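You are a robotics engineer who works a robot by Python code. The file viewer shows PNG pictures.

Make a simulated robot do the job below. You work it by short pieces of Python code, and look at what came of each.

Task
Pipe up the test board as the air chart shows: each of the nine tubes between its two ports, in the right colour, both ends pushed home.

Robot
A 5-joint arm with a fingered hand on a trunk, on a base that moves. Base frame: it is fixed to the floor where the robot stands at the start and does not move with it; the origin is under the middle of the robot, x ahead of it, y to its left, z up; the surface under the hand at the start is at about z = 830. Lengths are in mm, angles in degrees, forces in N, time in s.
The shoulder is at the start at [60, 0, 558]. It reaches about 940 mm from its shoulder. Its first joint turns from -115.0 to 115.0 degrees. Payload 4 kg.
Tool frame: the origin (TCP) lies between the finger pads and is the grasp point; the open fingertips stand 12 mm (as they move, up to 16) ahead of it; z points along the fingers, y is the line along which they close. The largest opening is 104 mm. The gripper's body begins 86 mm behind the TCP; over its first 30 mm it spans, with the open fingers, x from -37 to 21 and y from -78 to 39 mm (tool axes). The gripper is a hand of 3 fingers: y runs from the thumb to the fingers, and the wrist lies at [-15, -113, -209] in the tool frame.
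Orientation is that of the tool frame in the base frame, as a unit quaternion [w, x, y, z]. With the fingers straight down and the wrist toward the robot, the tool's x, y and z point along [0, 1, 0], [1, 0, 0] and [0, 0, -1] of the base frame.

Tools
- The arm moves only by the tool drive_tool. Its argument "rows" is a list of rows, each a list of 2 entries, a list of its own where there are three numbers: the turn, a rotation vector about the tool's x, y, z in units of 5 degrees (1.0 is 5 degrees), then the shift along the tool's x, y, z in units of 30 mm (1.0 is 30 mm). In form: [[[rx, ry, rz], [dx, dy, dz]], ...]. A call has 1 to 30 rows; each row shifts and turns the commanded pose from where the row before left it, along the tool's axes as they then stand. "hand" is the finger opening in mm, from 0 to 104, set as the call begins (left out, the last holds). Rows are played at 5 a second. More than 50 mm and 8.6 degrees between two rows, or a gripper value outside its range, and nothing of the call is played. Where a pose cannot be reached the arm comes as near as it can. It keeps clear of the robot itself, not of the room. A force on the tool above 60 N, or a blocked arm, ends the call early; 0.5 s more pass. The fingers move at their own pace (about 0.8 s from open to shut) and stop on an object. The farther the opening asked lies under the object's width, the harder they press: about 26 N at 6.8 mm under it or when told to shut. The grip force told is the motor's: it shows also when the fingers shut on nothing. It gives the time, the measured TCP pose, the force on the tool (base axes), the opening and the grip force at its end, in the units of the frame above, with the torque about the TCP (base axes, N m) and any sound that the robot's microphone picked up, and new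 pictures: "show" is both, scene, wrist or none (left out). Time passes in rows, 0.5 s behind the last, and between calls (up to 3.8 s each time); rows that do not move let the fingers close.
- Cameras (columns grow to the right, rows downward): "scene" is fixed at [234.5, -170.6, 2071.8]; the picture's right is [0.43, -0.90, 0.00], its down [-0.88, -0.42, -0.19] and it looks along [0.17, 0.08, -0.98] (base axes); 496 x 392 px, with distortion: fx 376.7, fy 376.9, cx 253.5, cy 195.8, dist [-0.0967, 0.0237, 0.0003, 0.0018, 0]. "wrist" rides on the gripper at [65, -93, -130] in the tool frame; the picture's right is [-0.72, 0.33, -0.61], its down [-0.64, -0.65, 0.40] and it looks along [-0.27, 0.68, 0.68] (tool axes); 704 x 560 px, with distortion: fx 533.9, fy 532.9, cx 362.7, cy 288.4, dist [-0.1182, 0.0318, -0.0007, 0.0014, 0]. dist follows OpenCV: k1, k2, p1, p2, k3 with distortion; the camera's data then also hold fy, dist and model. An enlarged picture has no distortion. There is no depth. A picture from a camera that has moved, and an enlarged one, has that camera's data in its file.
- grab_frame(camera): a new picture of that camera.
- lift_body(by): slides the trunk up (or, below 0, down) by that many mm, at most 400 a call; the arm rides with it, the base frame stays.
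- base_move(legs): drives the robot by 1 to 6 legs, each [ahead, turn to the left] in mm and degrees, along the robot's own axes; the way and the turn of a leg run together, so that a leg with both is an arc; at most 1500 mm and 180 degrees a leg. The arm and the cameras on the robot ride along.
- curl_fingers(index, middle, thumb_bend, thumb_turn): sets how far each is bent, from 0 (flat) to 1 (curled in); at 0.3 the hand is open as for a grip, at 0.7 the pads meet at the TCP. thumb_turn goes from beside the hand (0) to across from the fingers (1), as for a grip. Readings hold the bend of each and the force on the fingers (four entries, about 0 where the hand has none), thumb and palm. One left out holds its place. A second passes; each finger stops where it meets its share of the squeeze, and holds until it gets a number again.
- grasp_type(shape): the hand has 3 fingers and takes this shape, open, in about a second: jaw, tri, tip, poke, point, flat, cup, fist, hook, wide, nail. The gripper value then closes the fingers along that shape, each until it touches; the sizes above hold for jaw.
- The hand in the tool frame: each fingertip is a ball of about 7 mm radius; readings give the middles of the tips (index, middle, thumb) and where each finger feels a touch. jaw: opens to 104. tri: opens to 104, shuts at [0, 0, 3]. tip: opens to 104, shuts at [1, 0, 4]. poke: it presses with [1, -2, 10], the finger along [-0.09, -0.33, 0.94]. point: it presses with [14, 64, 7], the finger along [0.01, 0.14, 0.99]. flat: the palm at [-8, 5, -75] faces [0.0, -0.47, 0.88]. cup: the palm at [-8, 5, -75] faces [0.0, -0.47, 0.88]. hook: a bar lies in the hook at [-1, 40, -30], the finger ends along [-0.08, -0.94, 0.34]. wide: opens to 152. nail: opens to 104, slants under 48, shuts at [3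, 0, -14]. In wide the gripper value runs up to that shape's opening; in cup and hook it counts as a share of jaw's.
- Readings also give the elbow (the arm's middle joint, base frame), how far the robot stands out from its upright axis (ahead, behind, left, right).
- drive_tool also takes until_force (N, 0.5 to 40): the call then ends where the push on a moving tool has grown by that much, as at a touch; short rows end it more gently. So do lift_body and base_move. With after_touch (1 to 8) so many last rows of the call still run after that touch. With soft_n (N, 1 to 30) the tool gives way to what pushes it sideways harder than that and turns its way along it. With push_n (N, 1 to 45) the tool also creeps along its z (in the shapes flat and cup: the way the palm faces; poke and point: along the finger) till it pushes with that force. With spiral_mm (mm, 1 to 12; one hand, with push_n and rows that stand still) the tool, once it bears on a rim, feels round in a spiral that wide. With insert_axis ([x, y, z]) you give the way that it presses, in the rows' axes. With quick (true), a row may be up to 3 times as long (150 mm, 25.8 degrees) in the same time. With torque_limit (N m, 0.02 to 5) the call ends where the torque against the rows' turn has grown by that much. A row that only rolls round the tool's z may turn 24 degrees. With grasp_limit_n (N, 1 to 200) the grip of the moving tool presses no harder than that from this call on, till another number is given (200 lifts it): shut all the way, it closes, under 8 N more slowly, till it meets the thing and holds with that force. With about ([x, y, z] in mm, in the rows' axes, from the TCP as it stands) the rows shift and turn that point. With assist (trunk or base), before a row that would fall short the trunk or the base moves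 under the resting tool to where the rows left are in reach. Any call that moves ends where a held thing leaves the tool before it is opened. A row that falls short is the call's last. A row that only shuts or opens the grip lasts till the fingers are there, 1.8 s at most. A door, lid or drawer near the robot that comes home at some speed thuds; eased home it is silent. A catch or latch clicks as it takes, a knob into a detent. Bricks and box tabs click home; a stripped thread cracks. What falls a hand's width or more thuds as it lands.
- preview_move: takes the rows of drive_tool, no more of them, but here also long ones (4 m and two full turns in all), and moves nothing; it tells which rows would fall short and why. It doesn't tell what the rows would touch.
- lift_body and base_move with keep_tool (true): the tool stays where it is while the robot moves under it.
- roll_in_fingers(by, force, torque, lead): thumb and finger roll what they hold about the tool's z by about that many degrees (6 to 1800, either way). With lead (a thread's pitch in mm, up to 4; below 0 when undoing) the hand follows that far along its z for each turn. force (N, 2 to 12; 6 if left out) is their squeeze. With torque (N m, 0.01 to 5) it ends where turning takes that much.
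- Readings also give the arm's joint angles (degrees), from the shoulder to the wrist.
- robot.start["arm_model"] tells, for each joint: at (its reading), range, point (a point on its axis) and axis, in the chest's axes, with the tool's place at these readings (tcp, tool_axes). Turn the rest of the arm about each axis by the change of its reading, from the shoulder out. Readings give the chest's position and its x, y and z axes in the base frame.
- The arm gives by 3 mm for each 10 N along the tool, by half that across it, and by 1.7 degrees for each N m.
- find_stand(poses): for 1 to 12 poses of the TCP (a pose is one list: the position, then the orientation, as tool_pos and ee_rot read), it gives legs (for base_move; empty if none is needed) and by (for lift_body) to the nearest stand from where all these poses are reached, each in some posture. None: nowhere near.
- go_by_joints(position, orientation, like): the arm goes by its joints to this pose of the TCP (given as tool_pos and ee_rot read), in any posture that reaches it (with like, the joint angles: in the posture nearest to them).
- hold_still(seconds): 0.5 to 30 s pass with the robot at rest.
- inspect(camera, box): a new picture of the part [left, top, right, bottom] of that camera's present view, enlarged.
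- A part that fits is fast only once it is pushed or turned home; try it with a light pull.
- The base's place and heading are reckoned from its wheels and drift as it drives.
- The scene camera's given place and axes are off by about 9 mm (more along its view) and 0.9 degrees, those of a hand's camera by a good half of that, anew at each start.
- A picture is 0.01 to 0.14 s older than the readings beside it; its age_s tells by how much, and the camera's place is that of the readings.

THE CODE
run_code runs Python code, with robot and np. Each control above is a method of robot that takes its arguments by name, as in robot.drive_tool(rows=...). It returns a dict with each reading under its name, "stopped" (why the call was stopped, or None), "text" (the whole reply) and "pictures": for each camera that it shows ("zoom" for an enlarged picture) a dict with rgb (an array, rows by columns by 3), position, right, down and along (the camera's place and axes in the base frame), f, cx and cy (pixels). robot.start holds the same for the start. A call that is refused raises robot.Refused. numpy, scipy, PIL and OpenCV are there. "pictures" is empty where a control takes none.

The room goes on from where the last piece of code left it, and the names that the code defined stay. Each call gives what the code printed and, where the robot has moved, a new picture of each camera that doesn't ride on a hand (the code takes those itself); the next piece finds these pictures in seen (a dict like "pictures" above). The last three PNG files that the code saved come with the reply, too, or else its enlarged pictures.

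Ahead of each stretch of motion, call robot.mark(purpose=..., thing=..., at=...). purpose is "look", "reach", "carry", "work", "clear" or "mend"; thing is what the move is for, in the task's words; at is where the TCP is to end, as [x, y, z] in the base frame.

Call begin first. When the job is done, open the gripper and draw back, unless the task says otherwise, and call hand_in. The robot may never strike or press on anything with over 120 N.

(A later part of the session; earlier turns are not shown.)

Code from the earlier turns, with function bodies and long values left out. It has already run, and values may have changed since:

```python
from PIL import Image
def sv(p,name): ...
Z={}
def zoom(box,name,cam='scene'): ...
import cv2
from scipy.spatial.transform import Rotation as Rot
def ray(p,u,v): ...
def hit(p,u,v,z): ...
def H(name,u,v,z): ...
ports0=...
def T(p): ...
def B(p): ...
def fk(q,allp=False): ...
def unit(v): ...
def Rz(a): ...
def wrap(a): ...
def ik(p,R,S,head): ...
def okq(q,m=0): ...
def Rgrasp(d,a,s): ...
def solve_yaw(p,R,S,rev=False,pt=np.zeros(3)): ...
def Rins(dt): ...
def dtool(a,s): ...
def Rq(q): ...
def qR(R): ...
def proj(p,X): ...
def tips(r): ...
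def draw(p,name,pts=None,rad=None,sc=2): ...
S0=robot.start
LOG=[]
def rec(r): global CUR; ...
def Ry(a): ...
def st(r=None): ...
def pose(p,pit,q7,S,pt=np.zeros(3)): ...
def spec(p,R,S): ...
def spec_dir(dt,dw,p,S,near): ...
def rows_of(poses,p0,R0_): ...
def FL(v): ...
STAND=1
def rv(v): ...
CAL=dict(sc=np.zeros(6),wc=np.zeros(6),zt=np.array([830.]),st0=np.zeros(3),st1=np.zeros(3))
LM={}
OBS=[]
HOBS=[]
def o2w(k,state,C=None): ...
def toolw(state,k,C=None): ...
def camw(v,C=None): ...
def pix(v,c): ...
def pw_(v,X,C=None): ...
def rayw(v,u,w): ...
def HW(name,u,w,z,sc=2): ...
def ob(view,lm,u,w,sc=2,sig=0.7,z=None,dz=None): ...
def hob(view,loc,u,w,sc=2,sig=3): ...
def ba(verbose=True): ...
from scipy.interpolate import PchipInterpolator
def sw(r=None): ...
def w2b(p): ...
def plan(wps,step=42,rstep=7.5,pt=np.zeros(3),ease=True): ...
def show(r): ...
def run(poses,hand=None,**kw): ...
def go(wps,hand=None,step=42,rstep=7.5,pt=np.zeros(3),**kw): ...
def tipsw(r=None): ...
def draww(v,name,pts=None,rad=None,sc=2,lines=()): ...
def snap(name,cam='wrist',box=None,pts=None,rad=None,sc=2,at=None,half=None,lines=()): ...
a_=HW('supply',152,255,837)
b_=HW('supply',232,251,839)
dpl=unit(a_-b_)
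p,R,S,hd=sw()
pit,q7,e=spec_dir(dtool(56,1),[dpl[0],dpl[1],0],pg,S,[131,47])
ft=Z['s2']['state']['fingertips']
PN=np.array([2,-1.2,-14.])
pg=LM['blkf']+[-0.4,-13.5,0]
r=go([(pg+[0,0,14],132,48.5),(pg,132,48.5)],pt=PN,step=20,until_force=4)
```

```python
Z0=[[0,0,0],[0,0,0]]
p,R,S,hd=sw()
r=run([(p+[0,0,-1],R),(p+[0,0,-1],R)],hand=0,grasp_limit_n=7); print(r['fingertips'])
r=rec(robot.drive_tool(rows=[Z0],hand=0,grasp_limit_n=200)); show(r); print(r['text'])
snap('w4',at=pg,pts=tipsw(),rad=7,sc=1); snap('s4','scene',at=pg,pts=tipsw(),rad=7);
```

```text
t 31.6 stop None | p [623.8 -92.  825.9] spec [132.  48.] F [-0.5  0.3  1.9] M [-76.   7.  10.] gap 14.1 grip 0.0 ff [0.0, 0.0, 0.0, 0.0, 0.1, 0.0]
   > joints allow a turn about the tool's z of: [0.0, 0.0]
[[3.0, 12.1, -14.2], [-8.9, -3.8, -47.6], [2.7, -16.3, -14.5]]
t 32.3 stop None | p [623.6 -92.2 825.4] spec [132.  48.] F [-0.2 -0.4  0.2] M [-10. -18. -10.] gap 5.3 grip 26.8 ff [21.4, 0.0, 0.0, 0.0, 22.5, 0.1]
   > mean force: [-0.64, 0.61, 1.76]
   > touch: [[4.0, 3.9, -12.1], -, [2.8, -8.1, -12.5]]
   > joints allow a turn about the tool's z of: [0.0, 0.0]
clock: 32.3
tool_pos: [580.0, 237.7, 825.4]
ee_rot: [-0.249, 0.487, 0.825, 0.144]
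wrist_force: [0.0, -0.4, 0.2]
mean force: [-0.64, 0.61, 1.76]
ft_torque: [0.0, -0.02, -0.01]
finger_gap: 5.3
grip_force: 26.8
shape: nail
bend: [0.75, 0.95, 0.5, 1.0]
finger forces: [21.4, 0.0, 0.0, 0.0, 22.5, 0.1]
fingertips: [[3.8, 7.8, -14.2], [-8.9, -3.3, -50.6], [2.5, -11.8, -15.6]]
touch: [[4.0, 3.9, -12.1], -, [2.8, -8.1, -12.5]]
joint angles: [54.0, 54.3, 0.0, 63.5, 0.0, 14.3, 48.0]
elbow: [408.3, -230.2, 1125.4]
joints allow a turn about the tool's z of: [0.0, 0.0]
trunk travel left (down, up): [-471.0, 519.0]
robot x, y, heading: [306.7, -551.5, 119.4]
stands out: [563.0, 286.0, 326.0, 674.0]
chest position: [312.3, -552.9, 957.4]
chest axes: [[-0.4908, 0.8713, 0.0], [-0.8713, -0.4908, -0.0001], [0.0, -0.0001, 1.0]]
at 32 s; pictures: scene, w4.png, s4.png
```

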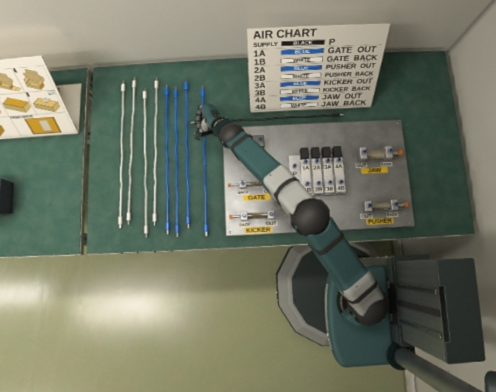

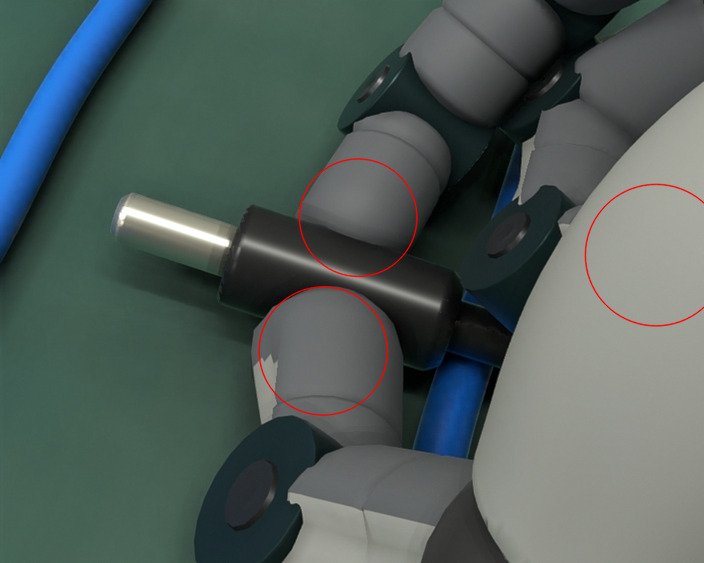

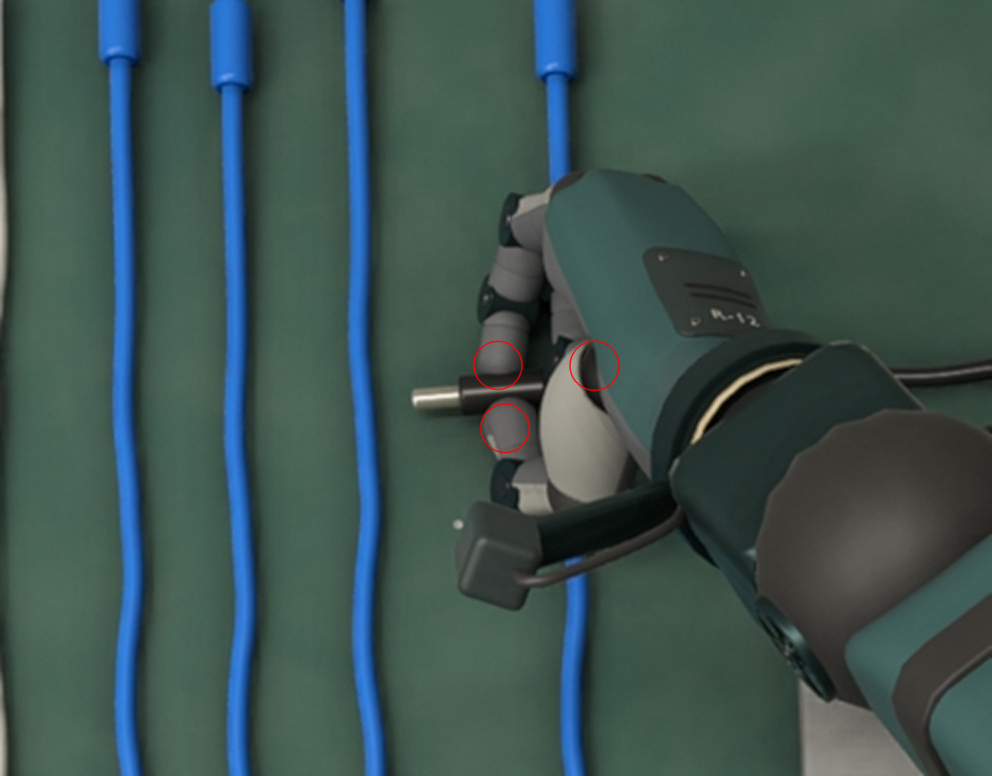

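```python
p,R,S,hd=sw(); PN=np.array([3.4,-2.1,-12.3]); g=p+R@PN; print(g)
print('plug dir in tool',R.T@unit(LM['blk']-LM['blkf']))
robot.mark(purpose='carry',thing='black tube, first plug to port P',at=w2b([437,-420,890]))
r=go([(g+[0,0,30],132,48),(g+[-25,-20,130],130,35),(g+[-70,-60,250],125,15)],pt=PN,step=35); print(r['text'])
p,R,S,hd=sw(); g=p+R@PN
snap('w5',sc=1); snap('w5z',at=g,sc=1); snap('s5','scene',box=[170,60,370,215]);
```

```text
[621.6 -96.1 837.5]
plug dir in tool [0.8 0.  0.6]
t 34.7 stop None | p [ 558.8 -155.7 1076.8] spec [124.9  15.3] F [ 0.9 -1.3 -0.7] M [49.  7. 10.] gap 3.7 grip 26.0 ff [21.8, 0.0, 0.0, 0.0, 21.5, 0.0]
   > touch: [[4.5, 2.4, -11.5], -, [2.3, -7.4, -13.2]]
   > joints allow a turn about the tool's z of: [0.0, 0.0]
clock: 34.7
tool_pos: [554.4, 150.6, 1076.8]
ee_rot: [-0.062, 0.298, 0.937, 0.173]
wrist_force: [1.4, -0.7, -0.7]
ft_torque: [0.04, 0.03, 0.01]
finger_gap: 3.7
grip_force: 26.0
shape: nail
bend: [0.75, 1.0, 0.5, 1.0]
finger forces: [21.8, 0.0, 0.0, 0.0, 21.5, 0.0]
fingertips: [[3.4, 7.6, -13.2], [-9.0, -3.8, -59.3], [1.8, -12.7, -14.7]]
touch: [[4.5, 2.4, -11.5], -, [2.3, -7.4, -13.2]]
joint angles: [53.9, 24.2, 0.0, 74.2, 0.0, 26.5, 15.4]
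elbow: [354.1, -342.4, 1248.6]
joints allow a turn about the tool's z of: [0.0, 0.0]
trunk travel left (down, up): [-471.0, 519.0]
robot x, y, heading: [306.6, -551.5, 119.4]
stands out: [513.0, 286.0, 326.0, 598.0]
chest position: [312.4, -552.9, 957.4]
chest axes: [[-0.4909, 0.8712, 0.0001], [-0.8712, -0.4909, 0.0], [0.0, -0.0001, 1.0]]
at 35 s; pictures: scene, w5.png, w5z.png, s5.png
```

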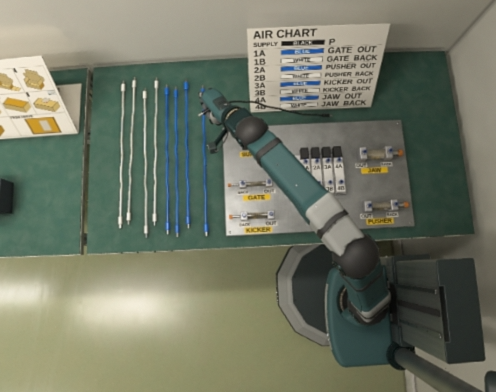

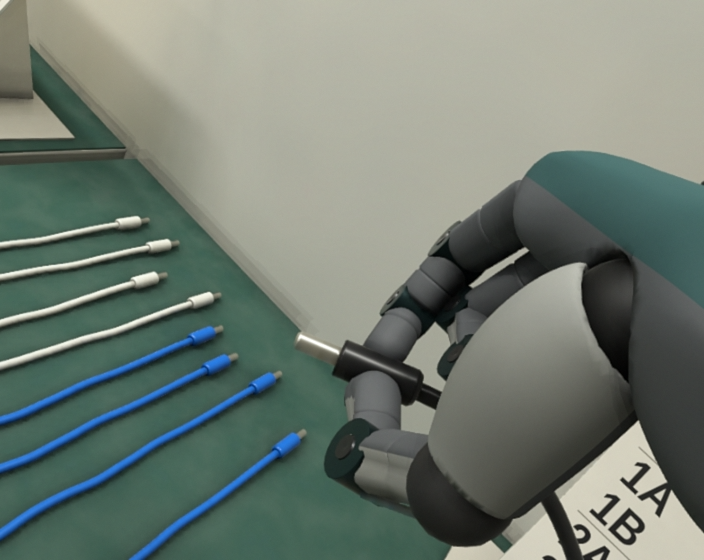

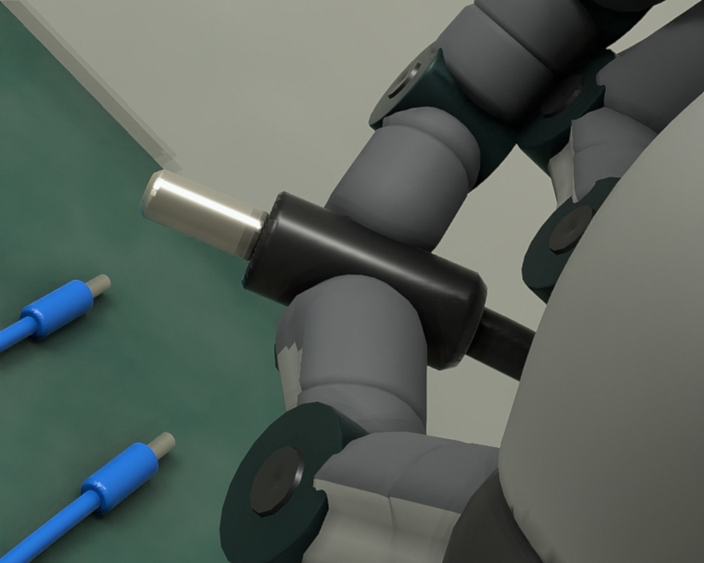

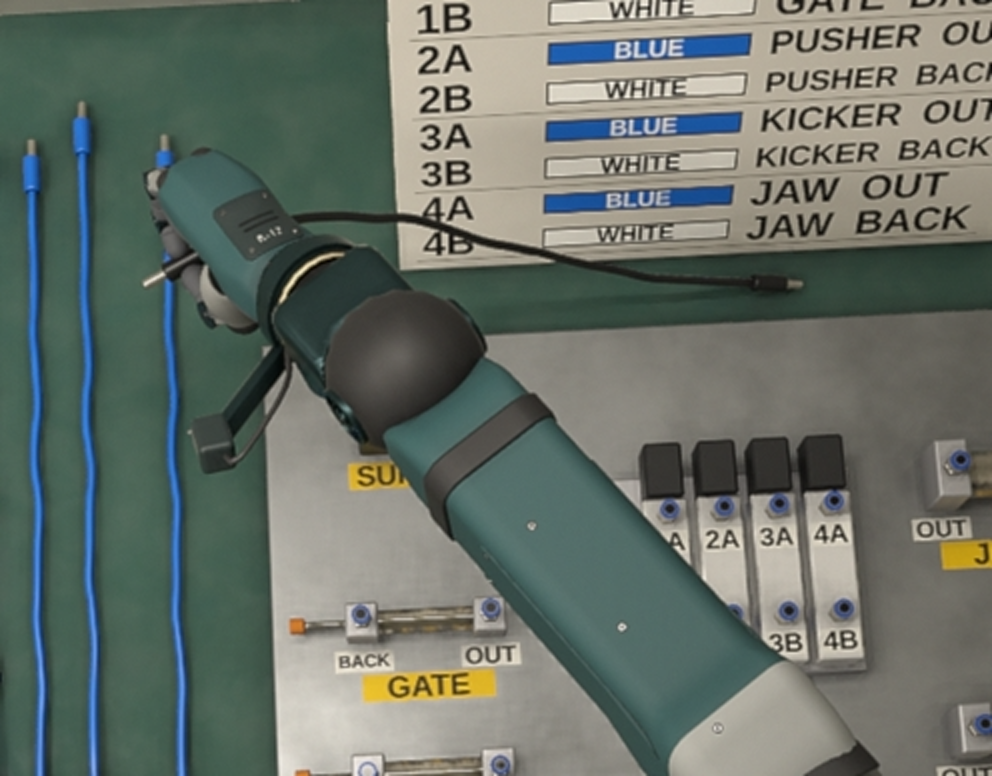

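```python
r=rec(robot.lift_body(by=120)); show(r)
r=go([([540,-330,1340],133,18),([500,-460,1400],140,25)],pt=PN,step=35); print(r['touch'] if 'touch' in r else None)
p,R,S,hd=sw(); g=p+R@PN
snap('w6',sc=2); snap('s6','scene',box=[220,30,450,215]);
```

```text
t 36.8 stop None | p [ 559.6 -154.8 1196.3] spec [125.   15.7] F [ 0.7 -0.5 -0.6] M [14.  4. 20.] gap 3.7 grip 26.4 ff [22.1, 0.2, 0.0, 0.1, 21.5, 0.0]
   > touch: [[3.9, 3.4, -12.2], -, [3.0, -8.4, -13.3]]
t 40.0 stop None | p [ 500.6 -460.4 1389.5] spec [139.9  24.6] F [-0.7  0.7 -0.6] M [ 35. -19. -20.] gap 3.0 grip 26.0 ff [24.1, 0.0, 0.0, 0.0, 22.6, 0.0]
   > touch: [[2.7, 2.9, -11.6], -, [2.9, -7.7, -12.4]]
   > joints allow a turn about the tool's z of: [0.0, 0.0]
[[2.7, 2.9, -11.6], None, [2.9, -7.7, -12.4]]
at 41 s; pictures: scene, w6.png, s6.png
```

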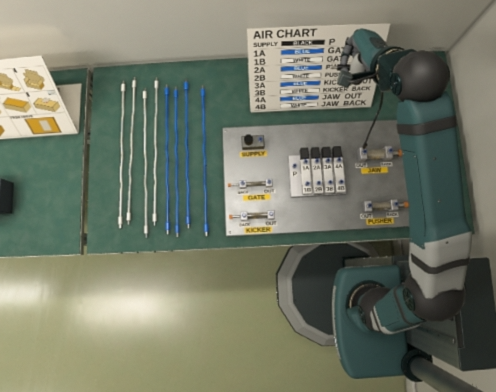

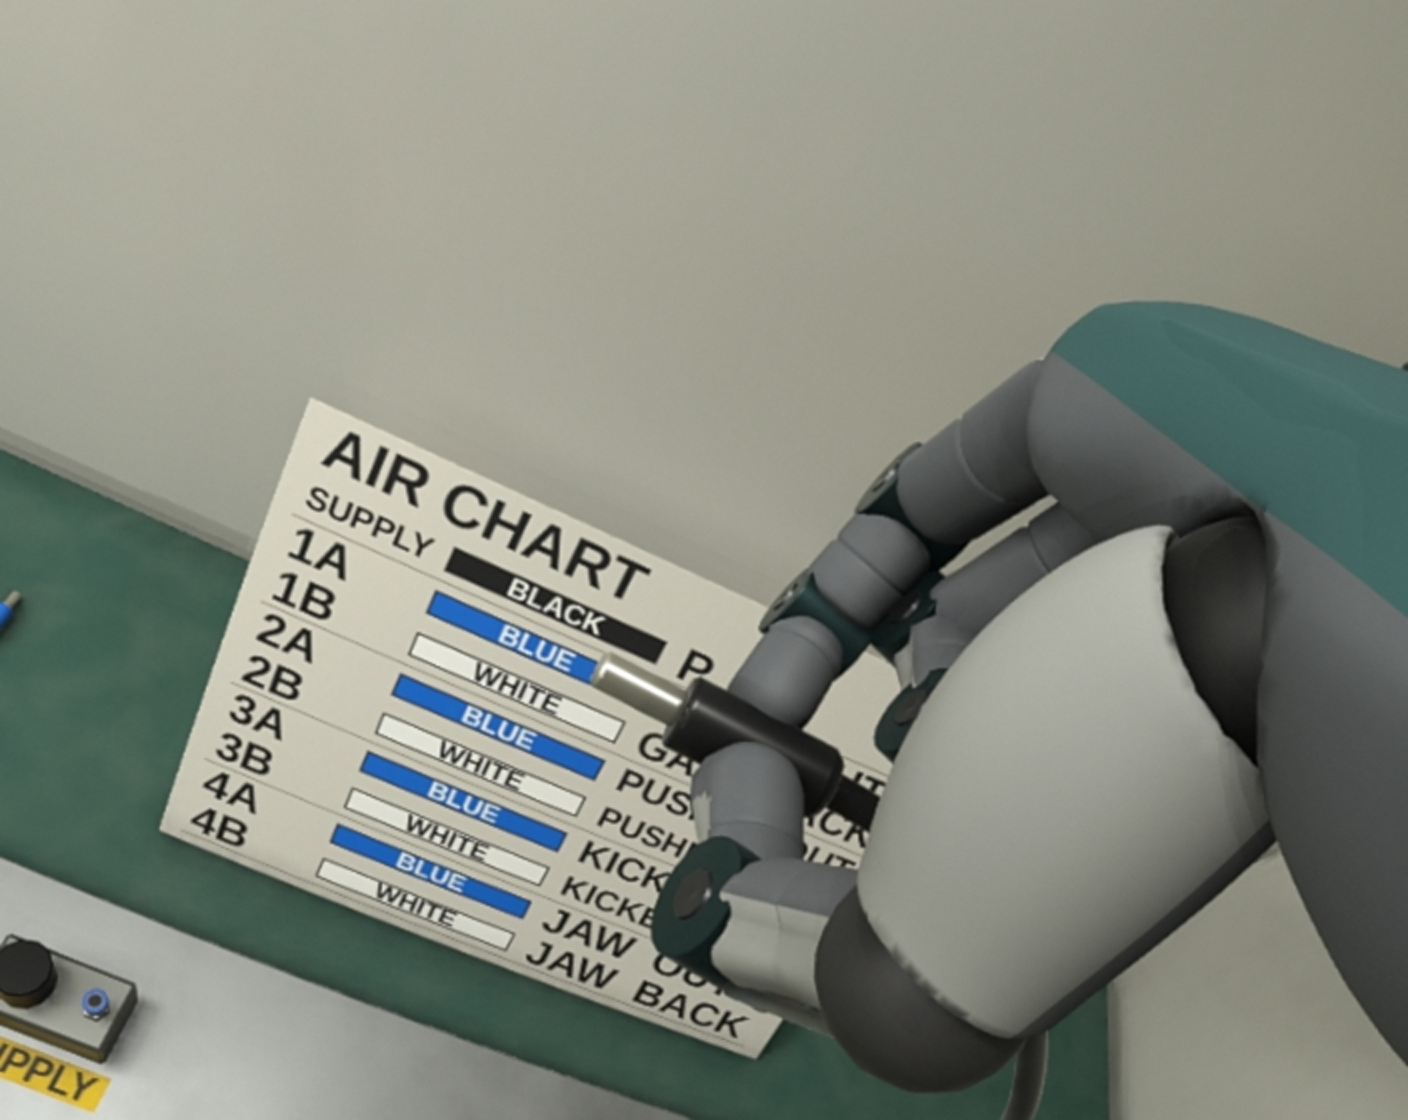

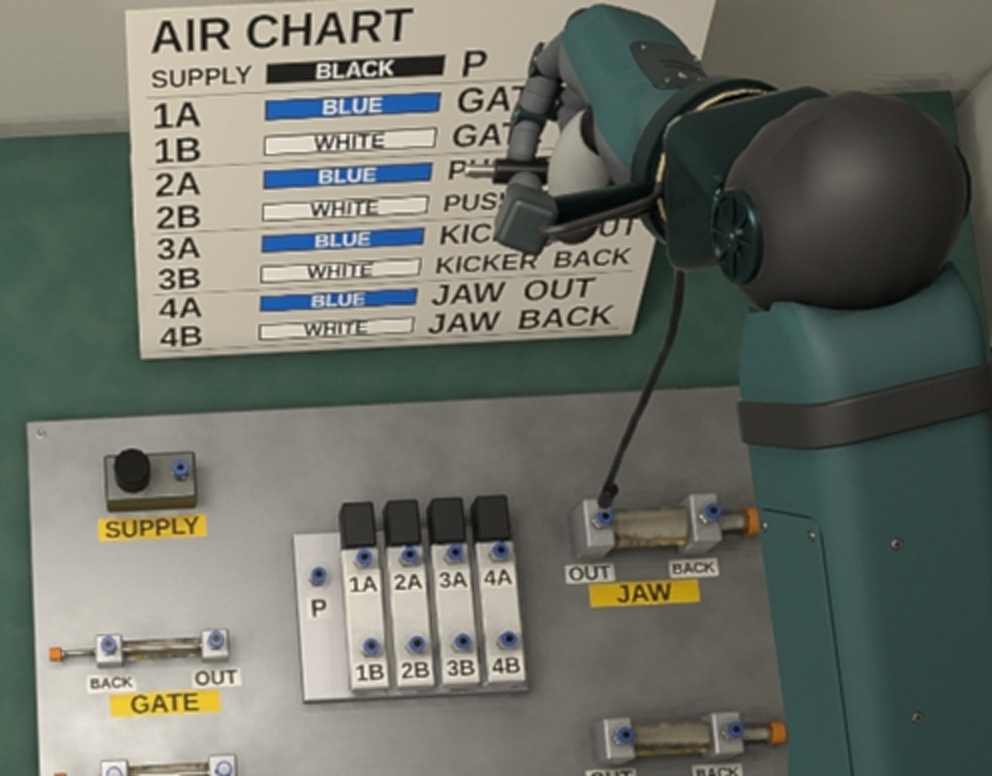

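```python
snap('w6s',box=[0,440,120,540],sc=1); snap('w6p',at=g,sc=1); snap('s6p','scene',at=g);
```

```text
at 43 s; pictures: w6s.png, w6p.png, s6p.png
```

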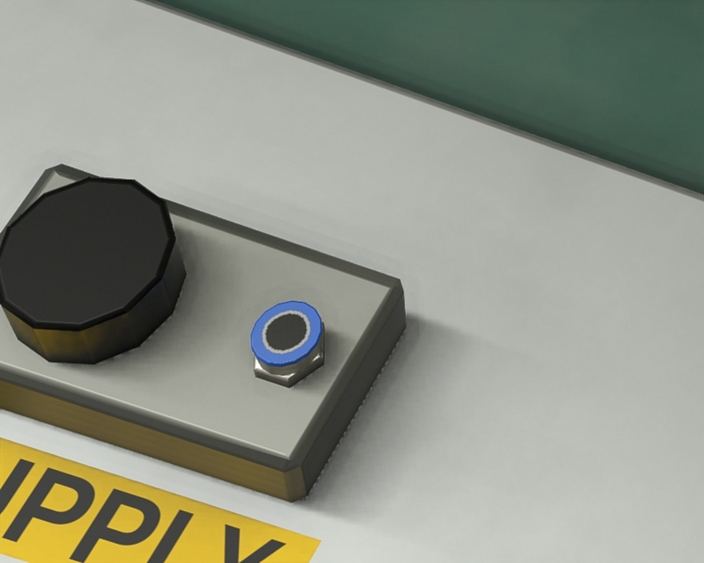

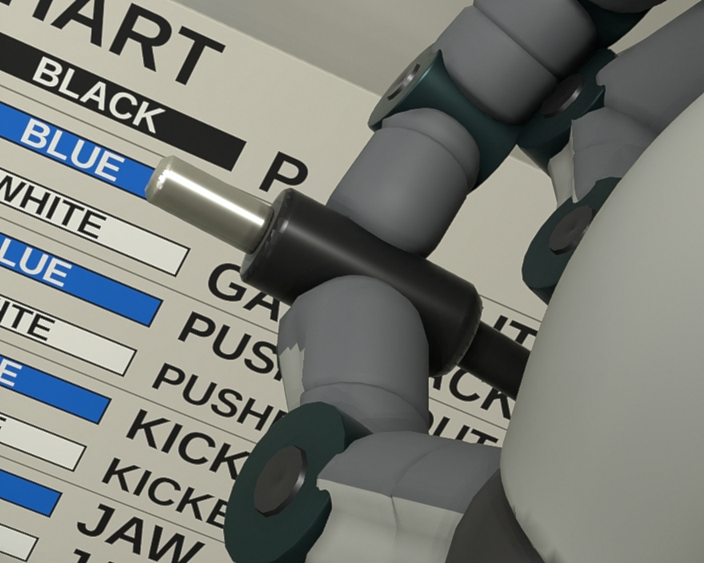

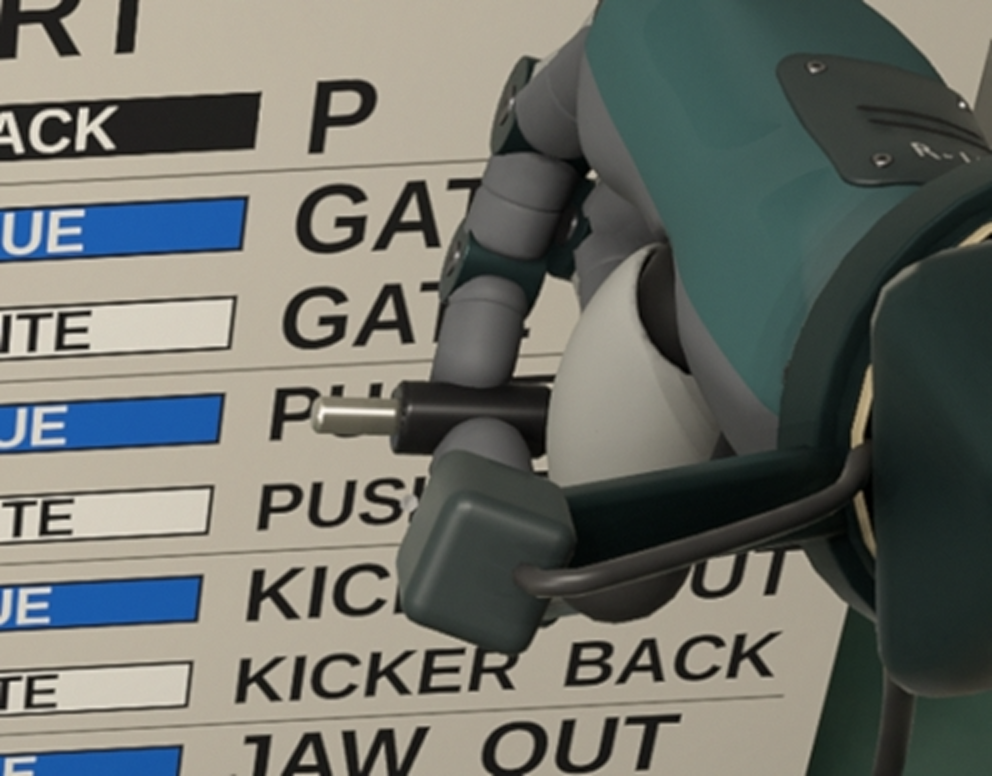

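```python
def ring_center(name,u,w,sc=2,rad=30,show=False):
    """centre of the blue collar's inner hole near (u,w), by an ellipse fit"""
    im=np.asarray(Z[name]['rgb']).astype(float); k=4; u0=(u+0.5)/sc-0.5; w0=(w+0.5)/sc-0.5; r_=int(rad/sc)
    x0,y0=int(u0)-r_,int(w0)-r_; sub=cv2.resize(im[max(y0,0):y0+2*r_+1,max(x0,0):x0+2*r_+1],None,fx=k,fy=k,interpolation=cv2.INTER_CUBIC); x0=max(x0,0); y0=max(y0,0)
    b=sub[...,2]-sub[...,0]; m=(b>0.5*np.percentile(b,95)+0.5*np.percentile(b,10)).astype(np.uint8)
    cs,hi=cv2.findContours(m,cv2.RETR_CCOMP,cv2.CHAIN_APPROX_NONE)
    inn=[c for c,h in zip(cs,hi[0]) if h[3]>=0 and len(c)>20]
    if not inn: return None
    (cx,cy),ax,an=cv2.fitEllipse(max(inn,key=cv2.contourArea))
    return ((cx+0.5)/k+x0)*sc-0.5,((cy+0.5)/k+y0)*sc-0.5,np.array(ax)/k*sc
for k,(vn,u,w) in ports0.items():
    c=ring_center(vn,u,w); print(k,(u,w),c); ob(vn,k,c[0],c[1],sig=0.3,z=880)
c=ring_center('w6s',286,333,1,50); print(c); ob('w6s','S',c[0],c[1],sc=1,sig=1.5)
ob('w6','chartL',160,828); ob('w6','fb4',15,596,sig=1)
ob('blackR','chartR',846,265,dz=(0,1.5)); ob('w6','chartR',757,1059)
ob('s6p','t6',315,415,z=1400); ob('w6p','t6',157,179,sc=1,sig=2); ob('s6p','f6',401,418,z=1400); ob('w6p','f6',263,232,sc=1,sig=2)
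ob('s6p','blkbar',261,93,z=1000); ob('w6p','blkbar',246,142,sc=1,sig=2); ob('s6p','whbar',237,297,z=950); ob('w6p','whbar',189,249,sc=1,sig=2)
ob('supply','knob',717,427,z=890); ob('w6s','knob',86,251,sc=1,sig=3)
_old=ba
def ba(verbose=True):
    global LM
    return _old(verbose)
import types
s=ba(); print({k:LM[k] for k in('S','knob','t6','f6','chartL','chartR','blkbar')})
```

```text
P (239, 329) (239.15095710754395, 328.94963455200195, array([28.3, 29.8]))
A1 (372, 278) (372.57352447509766, 278.038761138916, array([28.7, 30.4]))
A2 (506, 271) (506.08252716064453, 271.360933303833, array([28.7, 30.4]))
A3 (639, 265) (639.5607948303223, 264.5547904968262, array([28.4, 30.6]))
A4 (773, 258) (773.1404876708984, 257.83230209350586, array([28.7, 30.8]))
B1 (393, 540) (392.76098823547363, 539.5582904815674, array([29.3, 30.5]))
B2 (528, 533) (527.761302947998, 532.7986927032471, array([29.1, 30.6]))
B3 (663, 526) (662.7982387542725, 525.9033660888672, array([29.1, 30.6]))
B4 (798, 520) (797.7658309936523, 519.0831394195557, array([29.3, 30.8]))
GB (299, 151) (298.5018062591553, 150.5411720275879, array([29.3, 30.4]))
GO (617, 134) (617.2154407501221, 134.4504737854004, array([29.3, 30.5]))
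KB (317, 537) (315.72928047180176, 535.1274356842041, array([31.1, 31.7]))
KO (641, 520) (640.4972305297852, 518.7042388916016, array([31., 32.]))
JO (298, 260) (298.3878707885742, 259.9180717468262, array([28.2, 30.3]))
JB (610, 244) (611.1933708190918, 244.14936447143555, array([27.9, 30.3]))
PO (358, 298) (357.99521255493164, 297.79109954833984, array([29.3, 31.4]))
PB (679, 282) (678.2707138061523, 281.61016845703125, array([29.3, 31.8]))
S (841, 431) (840.3552265167236, 431.98451232910156, array([24.2, 25.6]))
(285.68238067626953, 331.5713806152344, array([40.3, 51.7]))
cost 24.205763767370563 213
{'sc': [0.02, -2.74, -5.44, -0.62, 0.08, -0.14], 'wc': [0.29, -7.07, 1.86, 0.29, 0.39, -0.69], 'zt': [832.45], 'st0': [0.0, 0.0, 0.0], 'st1': [-16.01, -8.35, -1.56]}
tfar rms 0.35 []
w1 rms 0.38 []
supply rms 0.22 []
w2 rms 0.48 []
s2 rms 0.14 []
valves rms 0.0 []
gk rms 0.0 []
jaw rms 0.0 []
pusher rms 0.0 []
w6s rms 0.19 []
w6 rms 0.85 []
blackR rms 0.1 []
s6p rms 0.07 []
w6p rms 0.42 []
hand s1 [-0.9 58.2  3. ] [-0.   2.1]
hand s1 [  0.3 -60.3   2. ] [-2.1 -2.7]
hand w1 [-0.9 58.2  3. ] [0.  2.2]
hand tips0 [ 6.1 58.1  3.3] [ 0.9 -1.4]
hand tips0 [-10.7  58.6   3.9] [-0.3  1.5]
hand w2 [  1.2  22.  -13.9] [1.8 0.6]
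hand w2 [  1.7 -24.7 -14.1] [-2.  -1.1]
hand s2 [  1.2  22.  -13.9] [-0.3  1. ]
hand s2 [  1.7 -24.7 -14.1] [-1.2 -0. ]
{'S': array([ 531.4, -309. ,  889.7]), 'knob': array([ 531.3, -270.1,  900.4]), 't6': array([ 502.6, -435.7, 1389.1]), 'f6': array([ 500.2, -450.1, 1391.2]), 'chartL': array([ 650.4, -282.4,  832.8]), 'chartR': array([ 652.7, -707.7,  832.4]), 'blkbar': array([ 779.9, -513.3, 1057.6])}
at 43 s; pictures: none, as the robot has not moved
```

```python
zt=CAL['zt'][0]
E=[HW('rob',0,340,zt),HW('rob',500,314,zt),HW('rob',990,290,zt),HW('pusher',990,685,zt),HW('right',822,163,zt)]; print(E)
print('board',HW('supply',447,317,zt+6),HW('gk',107,776,zt+6),HW('pusher',897,546,zt+6))
print({k:LM[k] for k in ports0})
def basew(r=None):
    r=r or CUR; Rr,t=o2w(STAND,r); c=Rr@T(r['chest position'])+t; return c[:2],sw(r)[3]
FOOT=np.array([(150,60),(140,-125),(130,195),(-30,-155),(-260,-155),(-260,155)])
def simlegs(legs):
    c,h=basew(); mx=-1e9
    for d,a in legs:
        for i in range(40):
            h+=a/80; c=c+d/40*np.array([np.cos(np.radians(h)),np.sin(np.radians(h))]); h+=a/80
            mx=max(mx,(c+FOOT@Rz(h)[:2,:2].T)[:,0].max())
    return c,h,c+60*np.array([np.cos(np.radians(h)),np.sin(np.radians(h))]),mx
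print(basew()); print(simlegs([[0,0]])); print(simlegs([[380,4],[90,-23]]))
```

```text
[array([184.1, 616.1, 832.4]), array([185.6,  81.2, 832.4]), array([ 185.5, -448. ,  832.4]), array([ 186.2, -830.1,  832.4]), array([  188.7, -1014.8,   832.4])]
board [ 595.3 -182.8  838.4] [ 227.2 -183.3  838.4] [ 225.6 -806.5  838.4]
{'P': array([ 442.1, -417.6,  870. ]), 'A1': array([ 454.9, -455.6,  870. ]), 'A2': array([ 455. , -492.8,  870. ]), 'A3': array([ 455.2, -530. ,  870. ]), 'A4': array([ 455.3, -567.2,  870. ]), 'B1': array([ 380.5, -455.6,  870. ]), 'B2': array([ 380.6, -492.8,  870. ]), 'B3': array([ 380.7, -530. ,  870. ]), 'B4': array([ 380.8, -567.3,  870. ]), 'GB': array([ 392.3, -243.7,  870. ]), 'GO': array([ 392.6, -330.8,  870. ]), 'KB': array([ 286.4, -243.7,  870. ]), 'KO': array([ 286.6, -331.1,  870. ]), 'JO': array([ 479.9, -655.9,  870. ]), 'JB': array([ 480.3, -745. ,  870. ]), 'PO': array([ 298.2, -653.4,  870. ]), 'PB': array([ 298.4, -741.9,  870. ]), 'S': array([ 531.4, -309. ,  889.7])}
(array([  -4.9, -644. ]), np.float64(89.34065521808034))
(array([  -4.9, -644. ]), np.float64(89.34065521808034), array([  -4.2, -584. ]), np.float64(149.7781446251585))
(array([  -1.1, -175.7]), np.float64(70.34065521808057), array([  19.1, -119.2]), np.float64(163.74602667815785))
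at 43 s; pictures: none, as the robot has not moved
```

```python
def drive(legs):
    global STAND
    print('plan',simlegs(legs)); old=o2w(STAND,CUR)
    r=rec(robot.base_move(legs=legs)); STAND+=1
    c=T(r['chest position']); c[2]=0; d=old[0]@c+old[1]-c
    CAL['st%d'%STAND]=np.array([d[0],d[1],CAL['st%d'%(STAND-1)][2]]); show(r); print(basew()); return r
r=drive([[380,6],[90,-25]])
p,R,S,hd=sw(); g=p+R@PN
snap('w7',sc=2); snap('s7','scene',box=[120,20,350,205]);
```

```text
plan (array([  -9.3, -175.9]), np.float64(70.34065521808057), array([  10.9, -119.4]), np.float64(159.2942959423197))
t 46.9 stop None | p [ 522.9 -173.7 1387.5] spec [139.9  25.2] F [-0.  -0.2 -0.9] M [36.  3. 20.] gap 3.0 grip 25.7 ff [24.2, 0.0, 0.1, 0.1, 22.4, 0.0]
   > touch: [[3.0, 3.1, -12.1], -, [2.6, -7.5, -13.4]]
(array([  -8.9, -182. ]), np.float64(69.83890347517354))
at 48 s; pictures: scene, w7.png, s7.png
```

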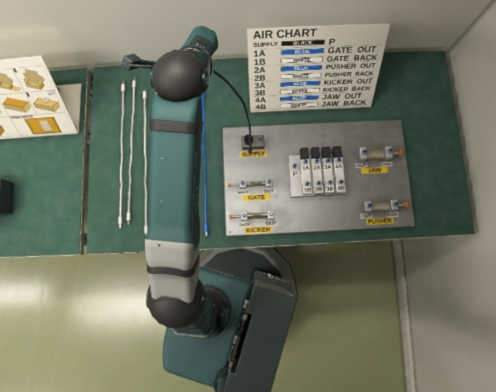

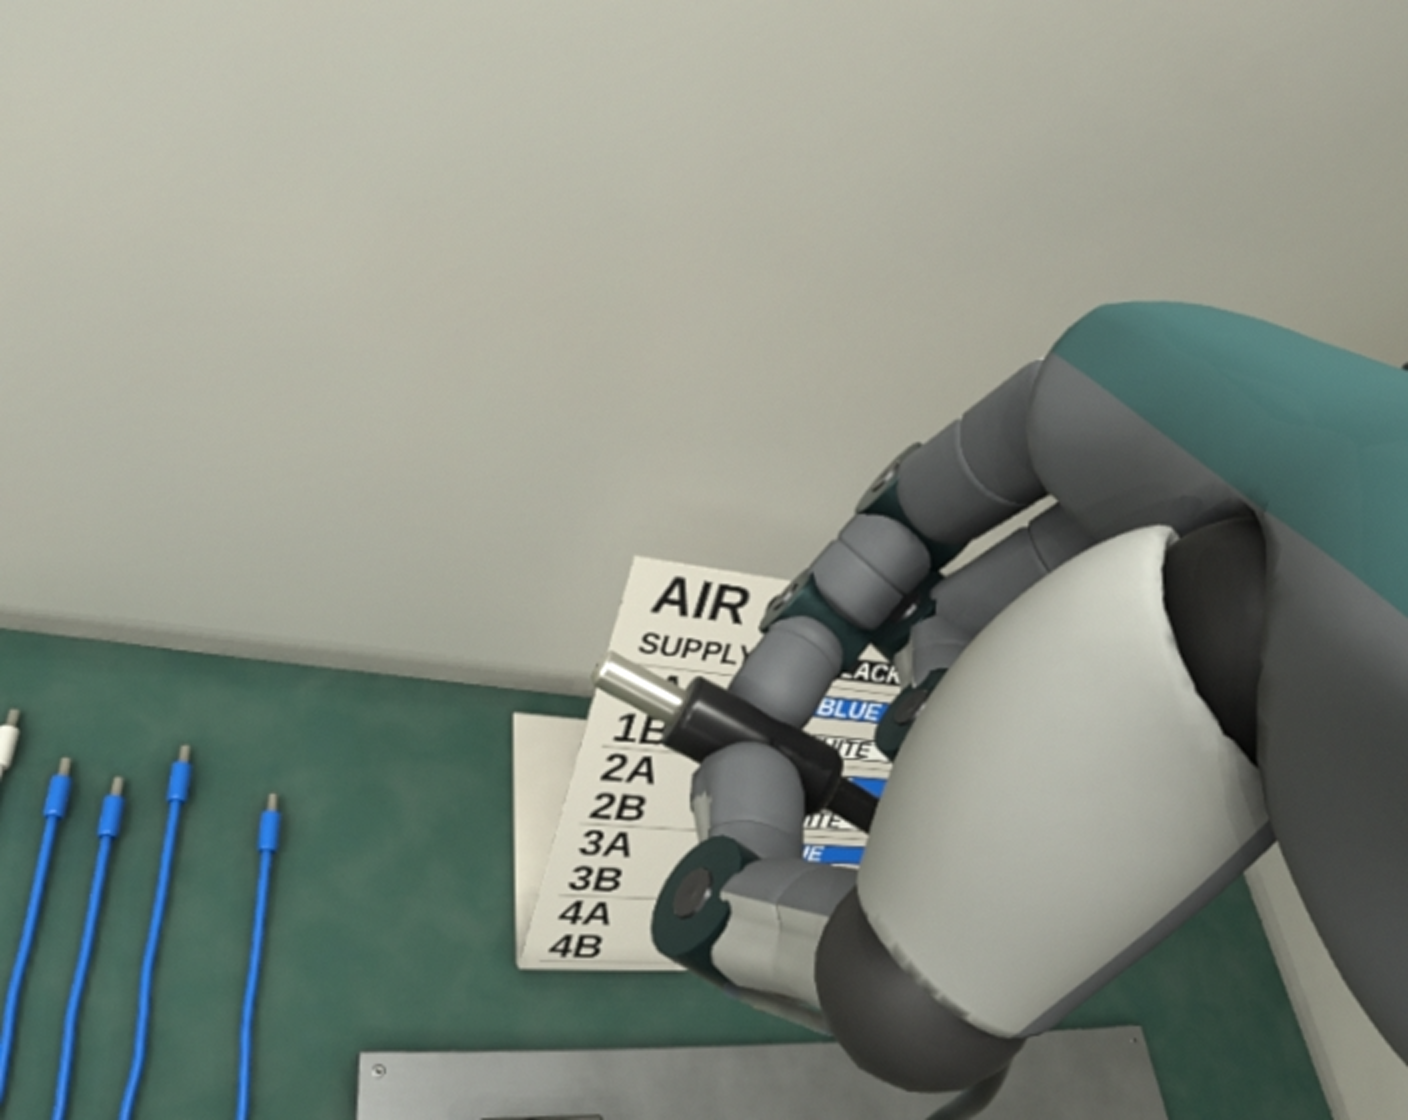

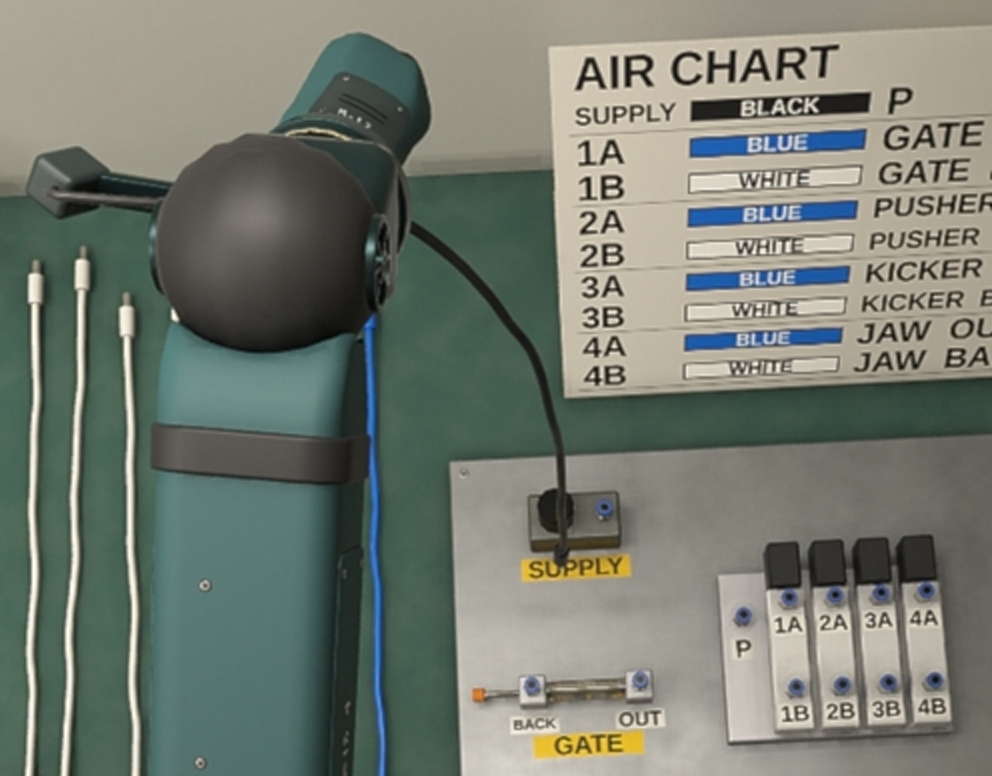

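```python
for n,b in dict(fb1=(65,760),fb2=(118,779),fb3=(186,748),fb4=(273,796),fw4=(14,711),chartL=(518,968)).items(): ob('w7',n,*b)
ob('supply','scr1',481,347,dz=(7,3)); ob('w7','scr1',378,1071); ob('supply','brd1',447,317,dz=(6,3)); ob('w7','brd1',360,1053)
ba(); print(LM['scr1'],LM['brd1'],basew())
p,R,S,hd=sw()
r=go([([590,-90,1350],125,-5),([630,-50,1290],118,-35)],pt=PN,step=30,rstep=6)
snap('s8','scene',box=[120,20,350,205]);
```

```text
cost 26.034733674070765 240
{'sc': [1.06, -3.14, -5.37, -0.68, 0.06, -0.18], 'wc': [0.38, -7.03, 1.68, 0.25, 0.39, -0.65], 'zt': [832.63], 'st0': [-0.0, 0.0, 0.0], 'st1': [-15.61, -8.89, -1.49], 'st2': [-3.37, -4.46, -1.37]}
tfar rms 0.35 []
w1 rms 0.4 []
supply rms 0.21 []
w2 rms 0.51 []
s2 rms 0.14 []
valves rms 0.0 []
gk rms 0.0 []
jaw rms 0.0 []
pusher rms 0.0 []
w6s rms 0.2 []
w6 rms 0.81 []
blackR rms 0.1 []
s6p rms 0.09 []
w6p rms 0.44 []
w7 rms 0.27 []
hand s1 [-0.9 58.2  3. ] [-0.1  2.1]
hand s1 [  0.3 -60.3   2. ] [-2.  -2.6]
hand w1 [-0.9 58.2  3. ] [-0.1  2.2]
hand tips0 [ 6.1 58.1  3.3] [ 0.9 -1.5]
hand tips0 [-10.7  58.6   3.9] [-0.2  1.4]
hand w2 [  1.2  22.  -13.9] [1.7 0.6]
hand w2 [  1.7 -24.7 -14.1] [-2.1 -1. ]
hand s2 [  1.2  22.  -13.9] [-0.3  0.9]
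hand s2 [  1.7 -24.7 -14.1] [-1.1 -0.1]
[ 584.2 -193.3  838.3] [ 595.2 -182.4  838. ] (array([  -8.8, -178.4]), np.float64(70.02974925289746))
t 52.9 stop None | p [ 639.9  -56.3 1284.7] spec [117.8 -35.3] F [-0.  -0.2 -0.5] M [ 14.  26. -20.] gap 2.0 grip 26.3 ff [24.4, 0.0, 0.0, 0.0, 22.1, 0.1]
   > touch: [[3.5, 4.1, -12.0], -, [3.3, -6.9, -12.1]]
   > joints allow a turn about the tool's z of: [0.0, 0.0]
at 53 s; pictures: scene, s8.png
```

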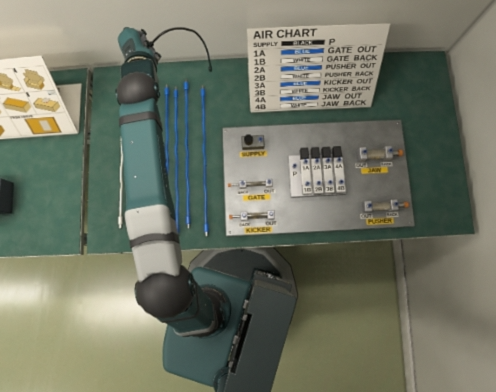

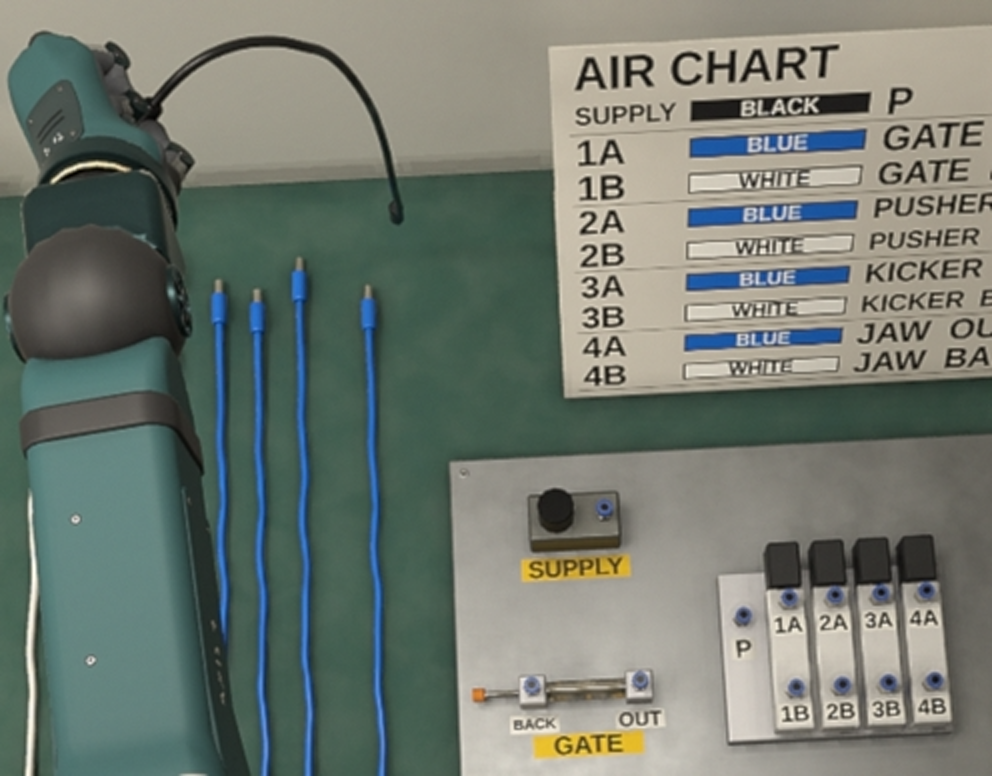

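```python
print(HW('s8',398,222,900),HW('s8',398,222,950),CUR['fingertips'])
r=go([([615,-62,1170],115,-40),([560,-170,1070],113,-43),([470,-350,990],112,-44),([440,-415,965],112,-44)],pt=PN,step=32,rstep=6)
p,R,S,hd=sw(); g=p+R@PN; print(CUR['fingertips'])
snap('w9',sc=2); snap('w9p',at=g,sc=1); snap('s9','scene',box=[160,60,360,220]);
```

```text
[ 782.5 -150.2  900. ] [ 754.3 -155.2  950. ] [[4.2, 6.9, -12.8], [-9.0, -3.8, -59.3], [2.0, -12.2, -14.9]]
t 61.2 stop None | p [ 442.3 -423.2  956.5] spec [112.1 -44. ] F [-0.1  0.2 -0.1] M [23. 22. 20.] gap 2.3 grip 25.6 ff [24.7, 0.0, 0.0, 0.0, 25.1, 0.0]
   > touch: [[2.3, 2.9, -12.4], -, [2.3, -7.4, -12.4]]
   > joints allow a turn about the tool's z of: [0.0, 0.0]
[[4.2, 6.9, -12.8], [-9.0, -3.8, -59.3], [3.0, -12.0, -14.8]]
at 61 s; pictures: scene, w9.png, w9p.png, s9.png
```

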